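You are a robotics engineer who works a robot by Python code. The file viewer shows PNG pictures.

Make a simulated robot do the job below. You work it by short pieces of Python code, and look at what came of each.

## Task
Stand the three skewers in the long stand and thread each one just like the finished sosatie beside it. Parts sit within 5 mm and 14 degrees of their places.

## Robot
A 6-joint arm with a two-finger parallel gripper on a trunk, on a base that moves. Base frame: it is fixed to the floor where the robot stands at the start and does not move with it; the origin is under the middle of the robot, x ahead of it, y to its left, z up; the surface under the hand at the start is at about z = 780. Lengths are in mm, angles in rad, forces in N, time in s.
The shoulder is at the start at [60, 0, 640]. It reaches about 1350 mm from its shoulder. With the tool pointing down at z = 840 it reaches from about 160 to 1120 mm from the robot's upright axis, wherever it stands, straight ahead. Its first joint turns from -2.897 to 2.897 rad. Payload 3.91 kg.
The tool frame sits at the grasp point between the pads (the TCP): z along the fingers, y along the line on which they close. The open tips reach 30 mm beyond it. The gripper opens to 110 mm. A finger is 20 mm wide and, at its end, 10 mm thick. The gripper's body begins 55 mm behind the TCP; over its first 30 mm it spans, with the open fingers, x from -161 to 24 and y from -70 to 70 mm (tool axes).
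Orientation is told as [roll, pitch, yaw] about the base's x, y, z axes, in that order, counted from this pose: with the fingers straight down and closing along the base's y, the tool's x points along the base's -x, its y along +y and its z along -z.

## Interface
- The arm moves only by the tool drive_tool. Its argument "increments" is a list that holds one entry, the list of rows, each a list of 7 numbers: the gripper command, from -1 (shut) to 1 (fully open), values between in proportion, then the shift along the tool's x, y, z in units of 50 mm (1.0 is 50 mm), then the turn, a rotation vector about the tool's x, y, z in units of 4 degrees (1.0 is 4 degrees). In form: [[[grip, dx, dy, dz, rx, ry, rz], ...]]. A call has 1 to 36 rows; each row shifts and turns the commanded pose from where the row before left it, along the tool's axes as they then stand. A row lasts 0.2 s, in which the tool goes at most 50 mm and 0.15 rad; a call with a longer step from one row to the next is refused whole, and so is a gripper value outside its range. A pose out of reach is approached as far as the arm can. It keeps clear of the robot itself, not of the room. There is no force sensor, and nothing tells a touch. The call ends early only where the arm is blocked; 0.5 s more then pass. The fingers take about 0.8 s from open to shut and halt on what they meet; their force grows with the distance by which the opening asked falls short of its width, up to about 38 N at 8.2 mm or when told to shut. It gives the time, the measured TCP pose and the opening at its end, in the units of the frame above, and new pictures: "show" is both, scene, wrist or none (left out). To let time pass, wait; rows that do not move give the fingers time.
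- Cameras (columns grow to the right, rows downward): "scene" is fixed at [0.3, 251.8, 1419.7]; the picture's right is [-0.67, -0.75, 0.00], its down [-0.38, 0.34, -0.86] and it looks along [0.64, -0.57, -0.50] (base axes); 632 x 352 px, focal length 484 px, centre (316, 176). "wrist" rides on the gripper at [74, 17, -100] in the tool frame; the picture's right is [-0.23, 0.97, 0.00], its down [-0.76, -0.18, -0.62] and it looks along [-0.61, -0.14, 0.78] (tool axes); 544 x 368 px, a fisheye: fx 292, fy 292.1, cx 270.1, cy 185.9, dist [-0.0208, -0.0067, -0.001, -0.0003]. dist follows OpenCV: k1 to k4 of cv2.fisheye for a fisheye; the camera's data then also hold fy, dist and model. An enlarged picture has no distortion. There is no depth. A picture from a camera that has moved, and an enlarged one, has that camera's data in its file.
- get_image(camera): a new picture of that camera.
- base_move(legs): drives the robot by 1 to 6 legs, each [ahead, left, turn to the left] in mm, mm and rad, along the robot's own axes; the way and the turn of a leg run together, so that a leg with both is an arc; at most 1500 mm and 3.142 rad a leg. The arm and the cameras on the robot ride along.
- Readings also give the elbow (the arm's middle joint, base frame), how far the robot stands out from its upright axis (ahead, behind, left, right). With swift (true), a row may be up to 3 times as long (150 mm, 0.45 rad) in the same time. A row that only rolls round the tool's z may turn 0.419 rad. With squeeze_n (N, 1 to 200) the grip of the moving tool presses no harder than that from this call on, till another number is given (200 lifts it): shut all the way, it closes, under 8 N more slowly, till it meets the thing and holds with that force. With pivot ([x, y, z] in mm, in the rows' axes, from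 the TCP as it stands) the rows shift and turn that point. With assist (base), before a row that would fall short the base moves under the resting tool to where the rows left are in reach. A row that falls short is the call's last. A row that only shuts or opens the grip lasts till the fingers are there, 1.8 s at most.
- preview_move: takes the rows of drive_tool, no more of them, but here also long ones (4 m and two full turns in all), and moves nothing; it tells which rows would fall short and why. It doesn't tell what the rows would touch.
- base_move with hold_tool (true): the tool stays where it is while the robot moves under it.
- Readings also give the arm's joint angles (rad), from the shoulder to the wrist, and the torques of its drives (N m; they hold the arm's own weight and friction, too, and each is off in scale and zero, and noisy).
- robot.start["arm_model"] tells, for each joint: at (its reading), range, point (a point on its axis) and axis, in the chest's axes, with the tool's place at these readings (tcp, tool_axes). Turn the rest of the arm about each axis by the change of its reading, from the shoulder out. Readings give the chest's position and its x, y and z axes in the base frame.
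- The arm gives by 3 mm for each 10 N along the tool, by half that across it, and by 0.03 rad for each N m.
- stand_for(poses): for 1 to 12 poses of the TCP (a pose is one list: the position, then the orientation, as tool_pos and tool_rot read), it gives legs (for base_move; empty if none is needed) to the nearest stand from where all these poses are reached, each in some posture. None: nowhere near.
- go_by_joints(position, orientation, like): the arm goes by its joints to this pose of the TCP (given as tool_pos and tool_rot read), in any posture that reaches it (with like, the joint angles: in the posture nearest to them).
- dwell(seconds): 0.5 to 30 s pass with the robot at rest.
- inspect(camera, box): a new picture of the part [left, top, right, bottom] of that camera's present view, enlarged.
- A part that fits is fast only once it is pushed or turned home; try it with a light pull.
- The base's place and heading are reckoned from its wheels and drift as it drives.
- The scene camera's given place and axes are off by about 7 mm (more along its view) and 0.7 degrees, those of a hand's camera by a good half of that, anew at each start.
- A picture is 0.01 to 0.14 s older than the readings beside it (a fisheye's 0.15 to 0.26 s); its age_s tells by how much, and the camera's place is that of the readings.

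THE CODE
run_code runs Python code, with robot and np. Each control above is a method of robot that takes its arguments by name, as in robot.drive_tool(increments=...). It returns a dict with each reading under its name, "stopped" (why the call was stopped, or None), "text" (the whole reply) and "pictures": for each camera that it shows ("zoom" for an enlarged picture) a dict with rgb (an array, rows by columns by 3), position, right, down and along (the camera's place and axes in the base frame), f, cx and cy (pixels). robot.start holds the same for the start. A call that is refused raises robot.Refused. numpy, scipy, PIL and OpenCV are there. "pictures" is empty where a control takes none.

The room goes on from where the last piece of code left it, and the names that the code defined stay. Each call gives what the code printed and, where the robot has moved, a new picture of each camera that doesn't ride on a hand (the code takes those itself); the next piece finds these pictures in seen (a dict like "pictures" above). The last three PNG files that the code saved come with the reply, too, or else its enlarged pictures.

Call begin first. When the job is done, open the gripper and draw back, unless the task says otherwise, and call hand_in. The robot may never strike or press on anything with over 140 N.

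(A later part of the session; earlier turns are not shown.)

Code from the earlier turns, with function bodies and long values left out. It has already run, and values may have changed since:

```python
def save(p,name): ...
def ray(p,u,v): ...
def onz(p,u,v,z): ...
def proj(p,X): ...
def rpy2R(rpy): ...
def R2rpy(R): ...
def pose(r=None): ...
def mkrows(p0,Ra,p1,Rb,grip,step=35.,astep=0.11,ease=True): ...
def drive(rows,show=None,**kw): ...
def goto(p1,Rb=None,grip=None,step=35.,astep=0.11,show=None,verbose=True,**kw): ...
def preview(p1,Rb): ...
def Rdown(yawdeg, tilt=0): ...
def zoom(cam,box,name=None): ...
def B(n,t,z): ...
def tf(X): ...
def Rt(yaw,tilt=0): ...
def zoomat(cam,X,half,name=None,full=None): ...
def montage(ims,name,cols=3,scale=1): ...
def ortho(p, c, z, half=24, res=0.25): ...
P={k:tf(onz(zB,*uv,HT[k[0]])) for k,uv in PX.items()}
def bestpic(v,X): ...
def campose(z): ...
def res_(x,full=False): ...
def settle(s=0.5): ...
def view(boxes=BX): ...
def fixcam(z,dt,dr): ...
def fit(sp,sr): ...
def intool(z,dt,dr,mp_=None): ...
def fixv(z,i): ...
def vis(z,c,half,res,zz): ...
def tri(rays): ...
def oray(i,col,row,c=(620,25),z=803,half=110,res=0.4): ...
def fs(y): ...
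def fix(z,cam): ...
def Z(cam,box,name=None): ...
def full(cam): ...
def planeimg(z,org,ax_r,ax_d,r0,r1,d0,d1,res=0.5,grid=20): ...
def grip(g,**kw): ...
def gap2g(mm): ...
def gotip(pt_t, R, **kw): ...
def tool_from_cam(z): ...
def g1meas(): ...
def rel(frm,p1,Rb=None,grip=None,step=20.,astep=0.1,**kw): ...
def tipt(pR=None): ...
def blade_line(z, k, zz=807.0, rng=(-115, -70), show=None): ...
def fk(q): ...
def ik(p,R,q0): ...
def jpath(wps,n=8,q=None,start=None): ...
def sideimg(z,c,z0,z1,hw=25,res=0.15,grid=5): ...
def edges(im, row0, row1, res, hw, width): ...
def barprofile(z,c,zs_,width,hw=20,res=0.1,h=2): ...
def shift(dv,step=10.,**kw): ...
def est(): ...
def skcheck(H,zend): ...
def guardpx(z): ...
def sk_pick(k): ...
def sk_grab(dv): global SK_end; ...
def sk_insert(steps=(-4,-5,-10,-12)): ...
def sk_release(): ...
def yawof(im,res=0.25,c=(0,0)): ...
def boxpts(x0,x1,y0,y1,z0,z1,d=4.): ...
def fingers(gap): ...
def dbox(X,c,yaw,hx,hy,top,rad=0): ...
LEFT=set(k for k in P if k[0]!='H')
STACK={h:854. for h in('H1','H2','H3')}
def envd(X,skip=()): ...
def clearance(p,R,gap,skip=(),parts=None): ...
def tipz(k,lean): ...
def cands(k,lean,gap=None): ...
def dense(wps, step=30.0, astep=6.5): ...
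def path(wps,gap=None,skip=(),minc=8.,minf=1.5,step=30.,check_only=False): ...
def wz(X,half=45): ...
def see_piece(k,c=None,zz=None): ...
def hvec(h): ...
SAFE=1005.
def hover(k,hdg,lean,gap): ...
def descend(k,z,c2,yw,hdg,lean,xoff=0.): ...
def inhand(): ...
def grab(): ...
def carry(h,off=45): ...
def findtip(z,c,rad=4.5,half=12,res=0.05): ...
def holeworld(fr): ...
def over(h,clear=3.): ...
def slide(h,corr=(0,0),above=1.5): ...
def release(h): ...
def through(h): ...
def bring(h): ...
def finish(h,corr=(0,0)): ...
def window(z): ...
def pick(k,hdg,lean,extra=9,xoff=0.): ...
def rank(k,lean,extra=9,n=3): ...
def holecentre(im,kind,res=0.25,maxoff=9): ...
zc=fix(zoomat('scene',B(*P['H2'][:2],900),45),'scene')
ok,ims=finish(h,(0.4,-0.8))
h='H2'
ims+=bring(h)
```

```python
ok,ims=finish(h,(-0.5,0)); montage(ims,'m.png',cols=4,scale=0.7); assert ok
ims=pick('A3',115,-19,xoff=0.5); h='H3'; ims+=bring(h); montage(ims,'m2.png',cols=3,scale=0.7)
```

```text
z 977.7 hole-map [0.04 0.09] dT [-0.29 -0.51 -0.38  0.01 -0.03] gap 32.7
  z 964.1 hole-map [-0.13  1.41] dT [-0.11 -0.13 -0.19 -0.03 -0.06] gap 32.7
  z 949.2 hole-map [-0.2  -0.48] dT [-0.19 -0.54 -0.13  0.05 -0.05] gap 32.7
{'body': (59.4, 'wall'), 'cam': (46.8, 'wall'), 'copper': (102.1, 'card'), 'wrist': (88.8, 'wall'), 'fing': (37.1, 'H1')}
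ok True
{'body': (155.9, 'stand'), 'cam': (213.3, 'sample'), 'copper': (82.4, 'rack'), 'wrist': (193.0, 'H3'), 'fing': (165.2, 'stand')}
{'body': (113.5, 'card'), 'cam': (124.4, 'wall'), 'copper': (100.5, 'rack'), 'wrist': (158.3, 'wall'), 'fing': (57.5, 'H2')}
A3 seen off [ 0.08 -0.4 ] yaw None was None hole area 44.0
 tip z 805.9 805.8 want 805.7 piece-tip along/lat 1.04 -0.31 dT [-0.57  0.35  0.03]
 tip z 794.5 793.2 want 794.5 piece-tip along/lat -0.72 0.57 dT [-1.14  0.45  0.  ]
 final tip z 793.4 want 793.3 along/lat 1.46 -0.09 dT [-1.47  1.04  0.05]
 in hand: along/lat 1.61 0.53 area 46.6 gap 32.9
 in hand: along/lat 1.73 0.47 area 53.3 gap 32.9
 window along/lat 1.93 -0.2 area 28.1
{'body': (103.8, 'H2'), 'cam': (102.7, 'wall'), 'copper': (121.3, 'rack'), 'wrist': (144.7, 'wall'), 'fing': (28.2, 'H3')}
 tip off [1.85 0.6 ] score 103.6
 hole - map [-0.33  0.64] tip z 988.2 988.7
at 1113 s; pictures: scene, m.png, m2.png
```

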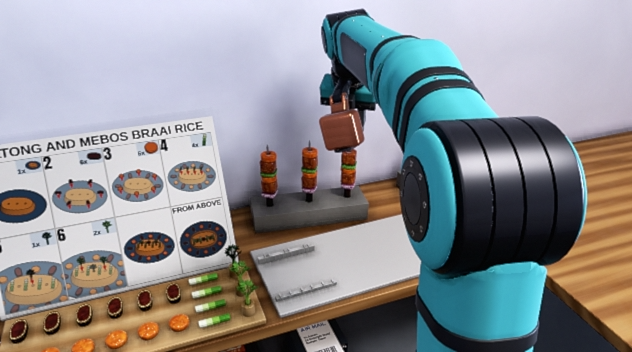

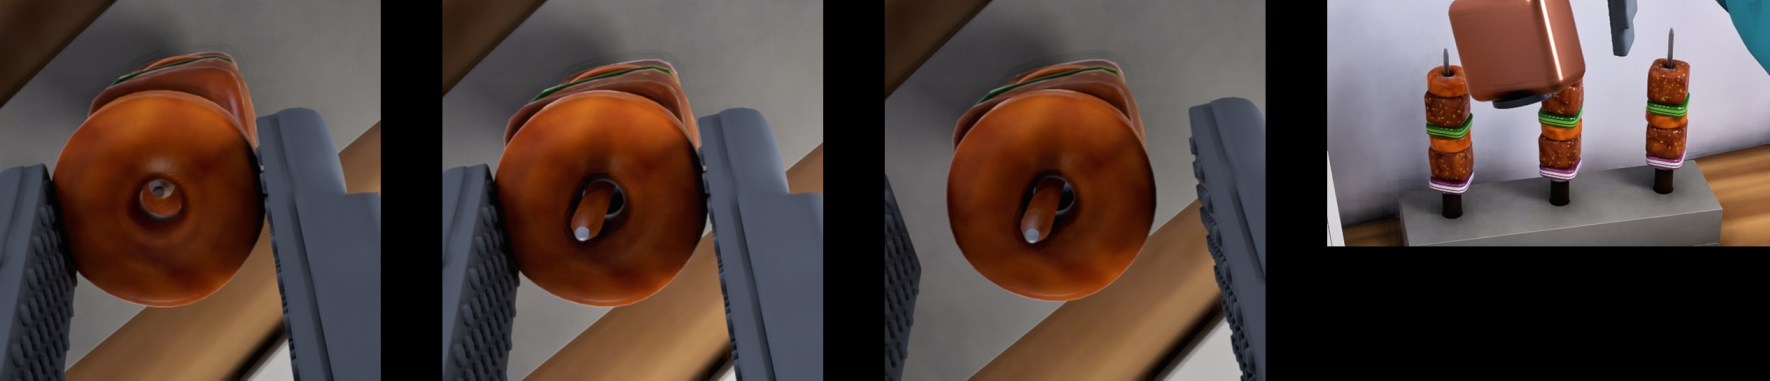

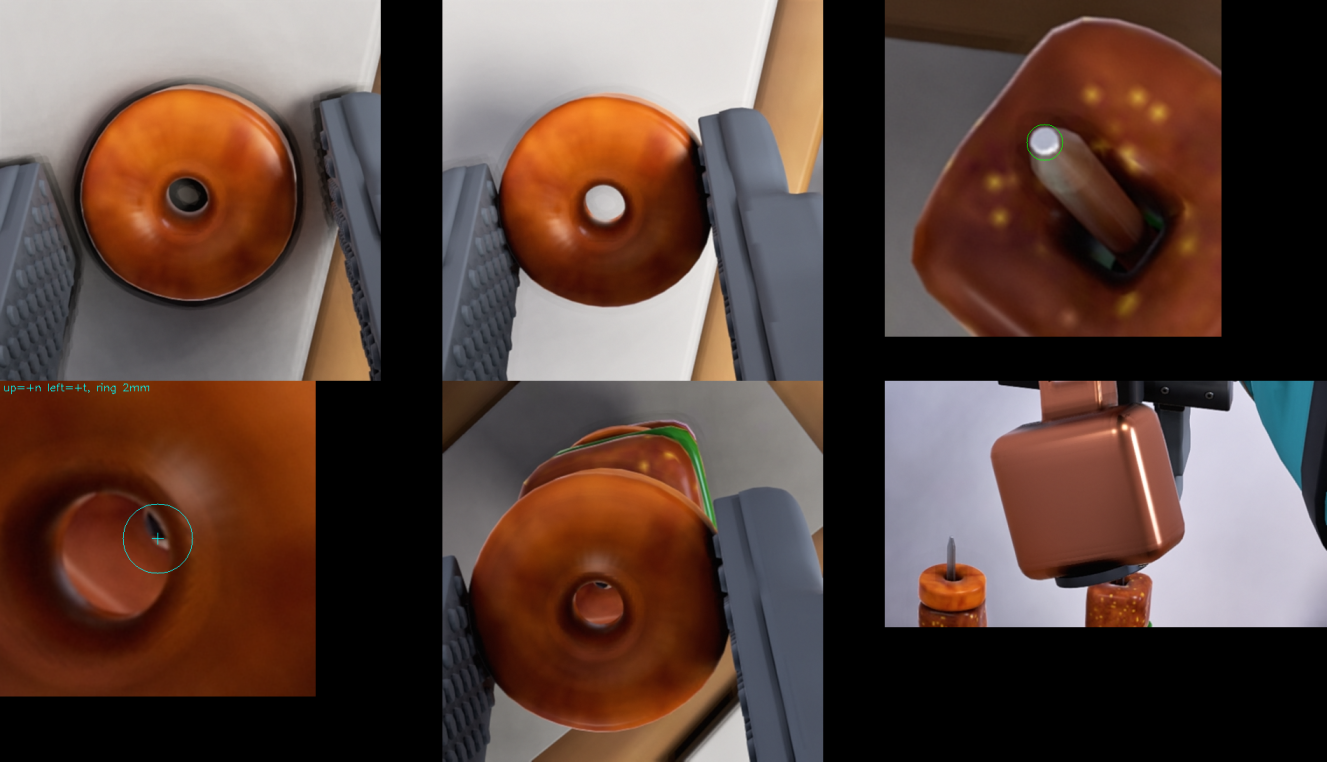

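```python
ok,ims=finish(h,(0.8,-0.3)); montage(ims,'m.png',cols=4,scale=0.7); assert ok
print(path([([600,-200,SAFE],125,-10),([600,-200,SAFE],0,0),([620,-190,930],0,40)],gap=110.2))
w=full('wrist'); zw=Z('wrist',[100,20,460,240])
print(path([([560,-300,1060],0,0),([380,-480,1070],0,0)]))
zc=Z('scene',[235,105,455,228],'z2.png')
out=[]
for c in [P['H1'],P['H2'],P['H3'],(796.5,-364.2)]:
    z=fix(zoomat('scene',B(c[0],c[1],900),45),'scene'); out.append(sideimg(z,c,815,990,res=0.22,grid=10)[0])
montage(out,'m2.png',cols=4)
```

```text
z 979.1 hole-map [-0.05  0.78] dT [-0.1  -0.19 -0.19 -0.05 -0.02] gap 32.9
  z 967.9 hole-map [0.58 1.19] dT [ 0.02  0.04 -0.33  0.09  0.02] gap 32.9
  z 948.9 hole-map [ 1.82 -0.8 ] dT [-0.21 -0.32 -0.07  0.06  0.02] gap 32.9
{'body': (68.4, 'H2'), 'cam': (56.5, 'wall'), 'copper': (112.2, 'H2'), 'wrist': (98.5, 'wall'), 'fing': (37.6, 'H2')}
ok True
{'body': (130.2, 'H3'), 'cam': (135.6, 'wall'), 'copper': (93.1, 'wall'), 'wrist': (168.1, 'wall'), 'fing': (55.9, 'H3')}
{'body': (169.4, 'H3'), 'cam': (221.1, 'rack'), 'copper': (137.0, 'wall'), 'wrist': (246.3, 'wall'), 'fing': (122.4, 'H3')}
at 1142 s; pictures: scene, m.png, z2.png, m2.png
```

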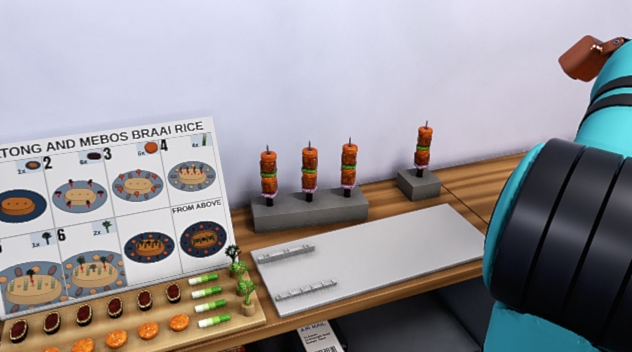

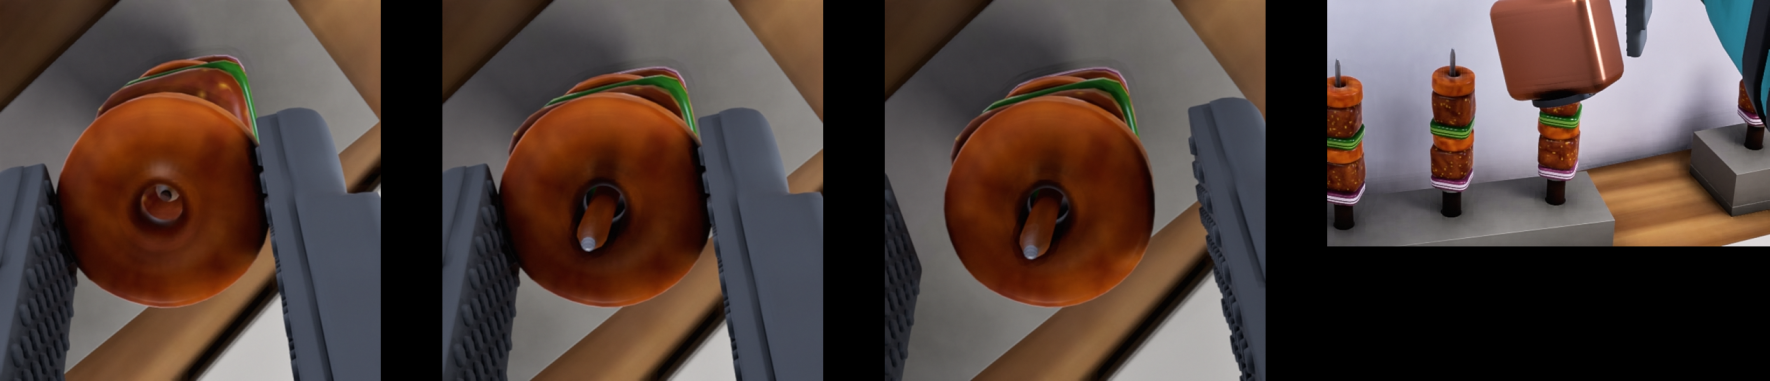

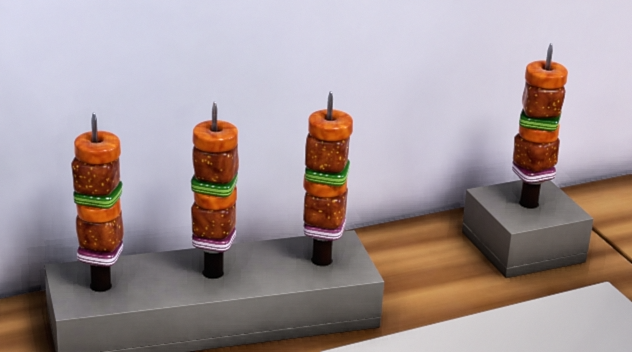

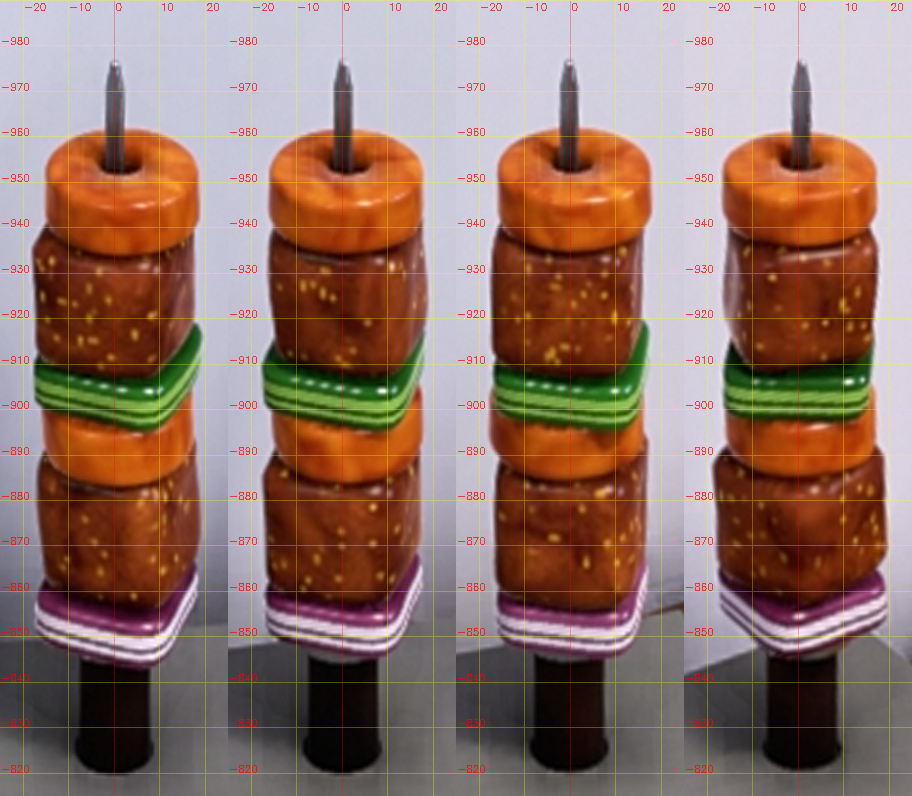

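Request:
hand_in()

```text
Handed in.
```

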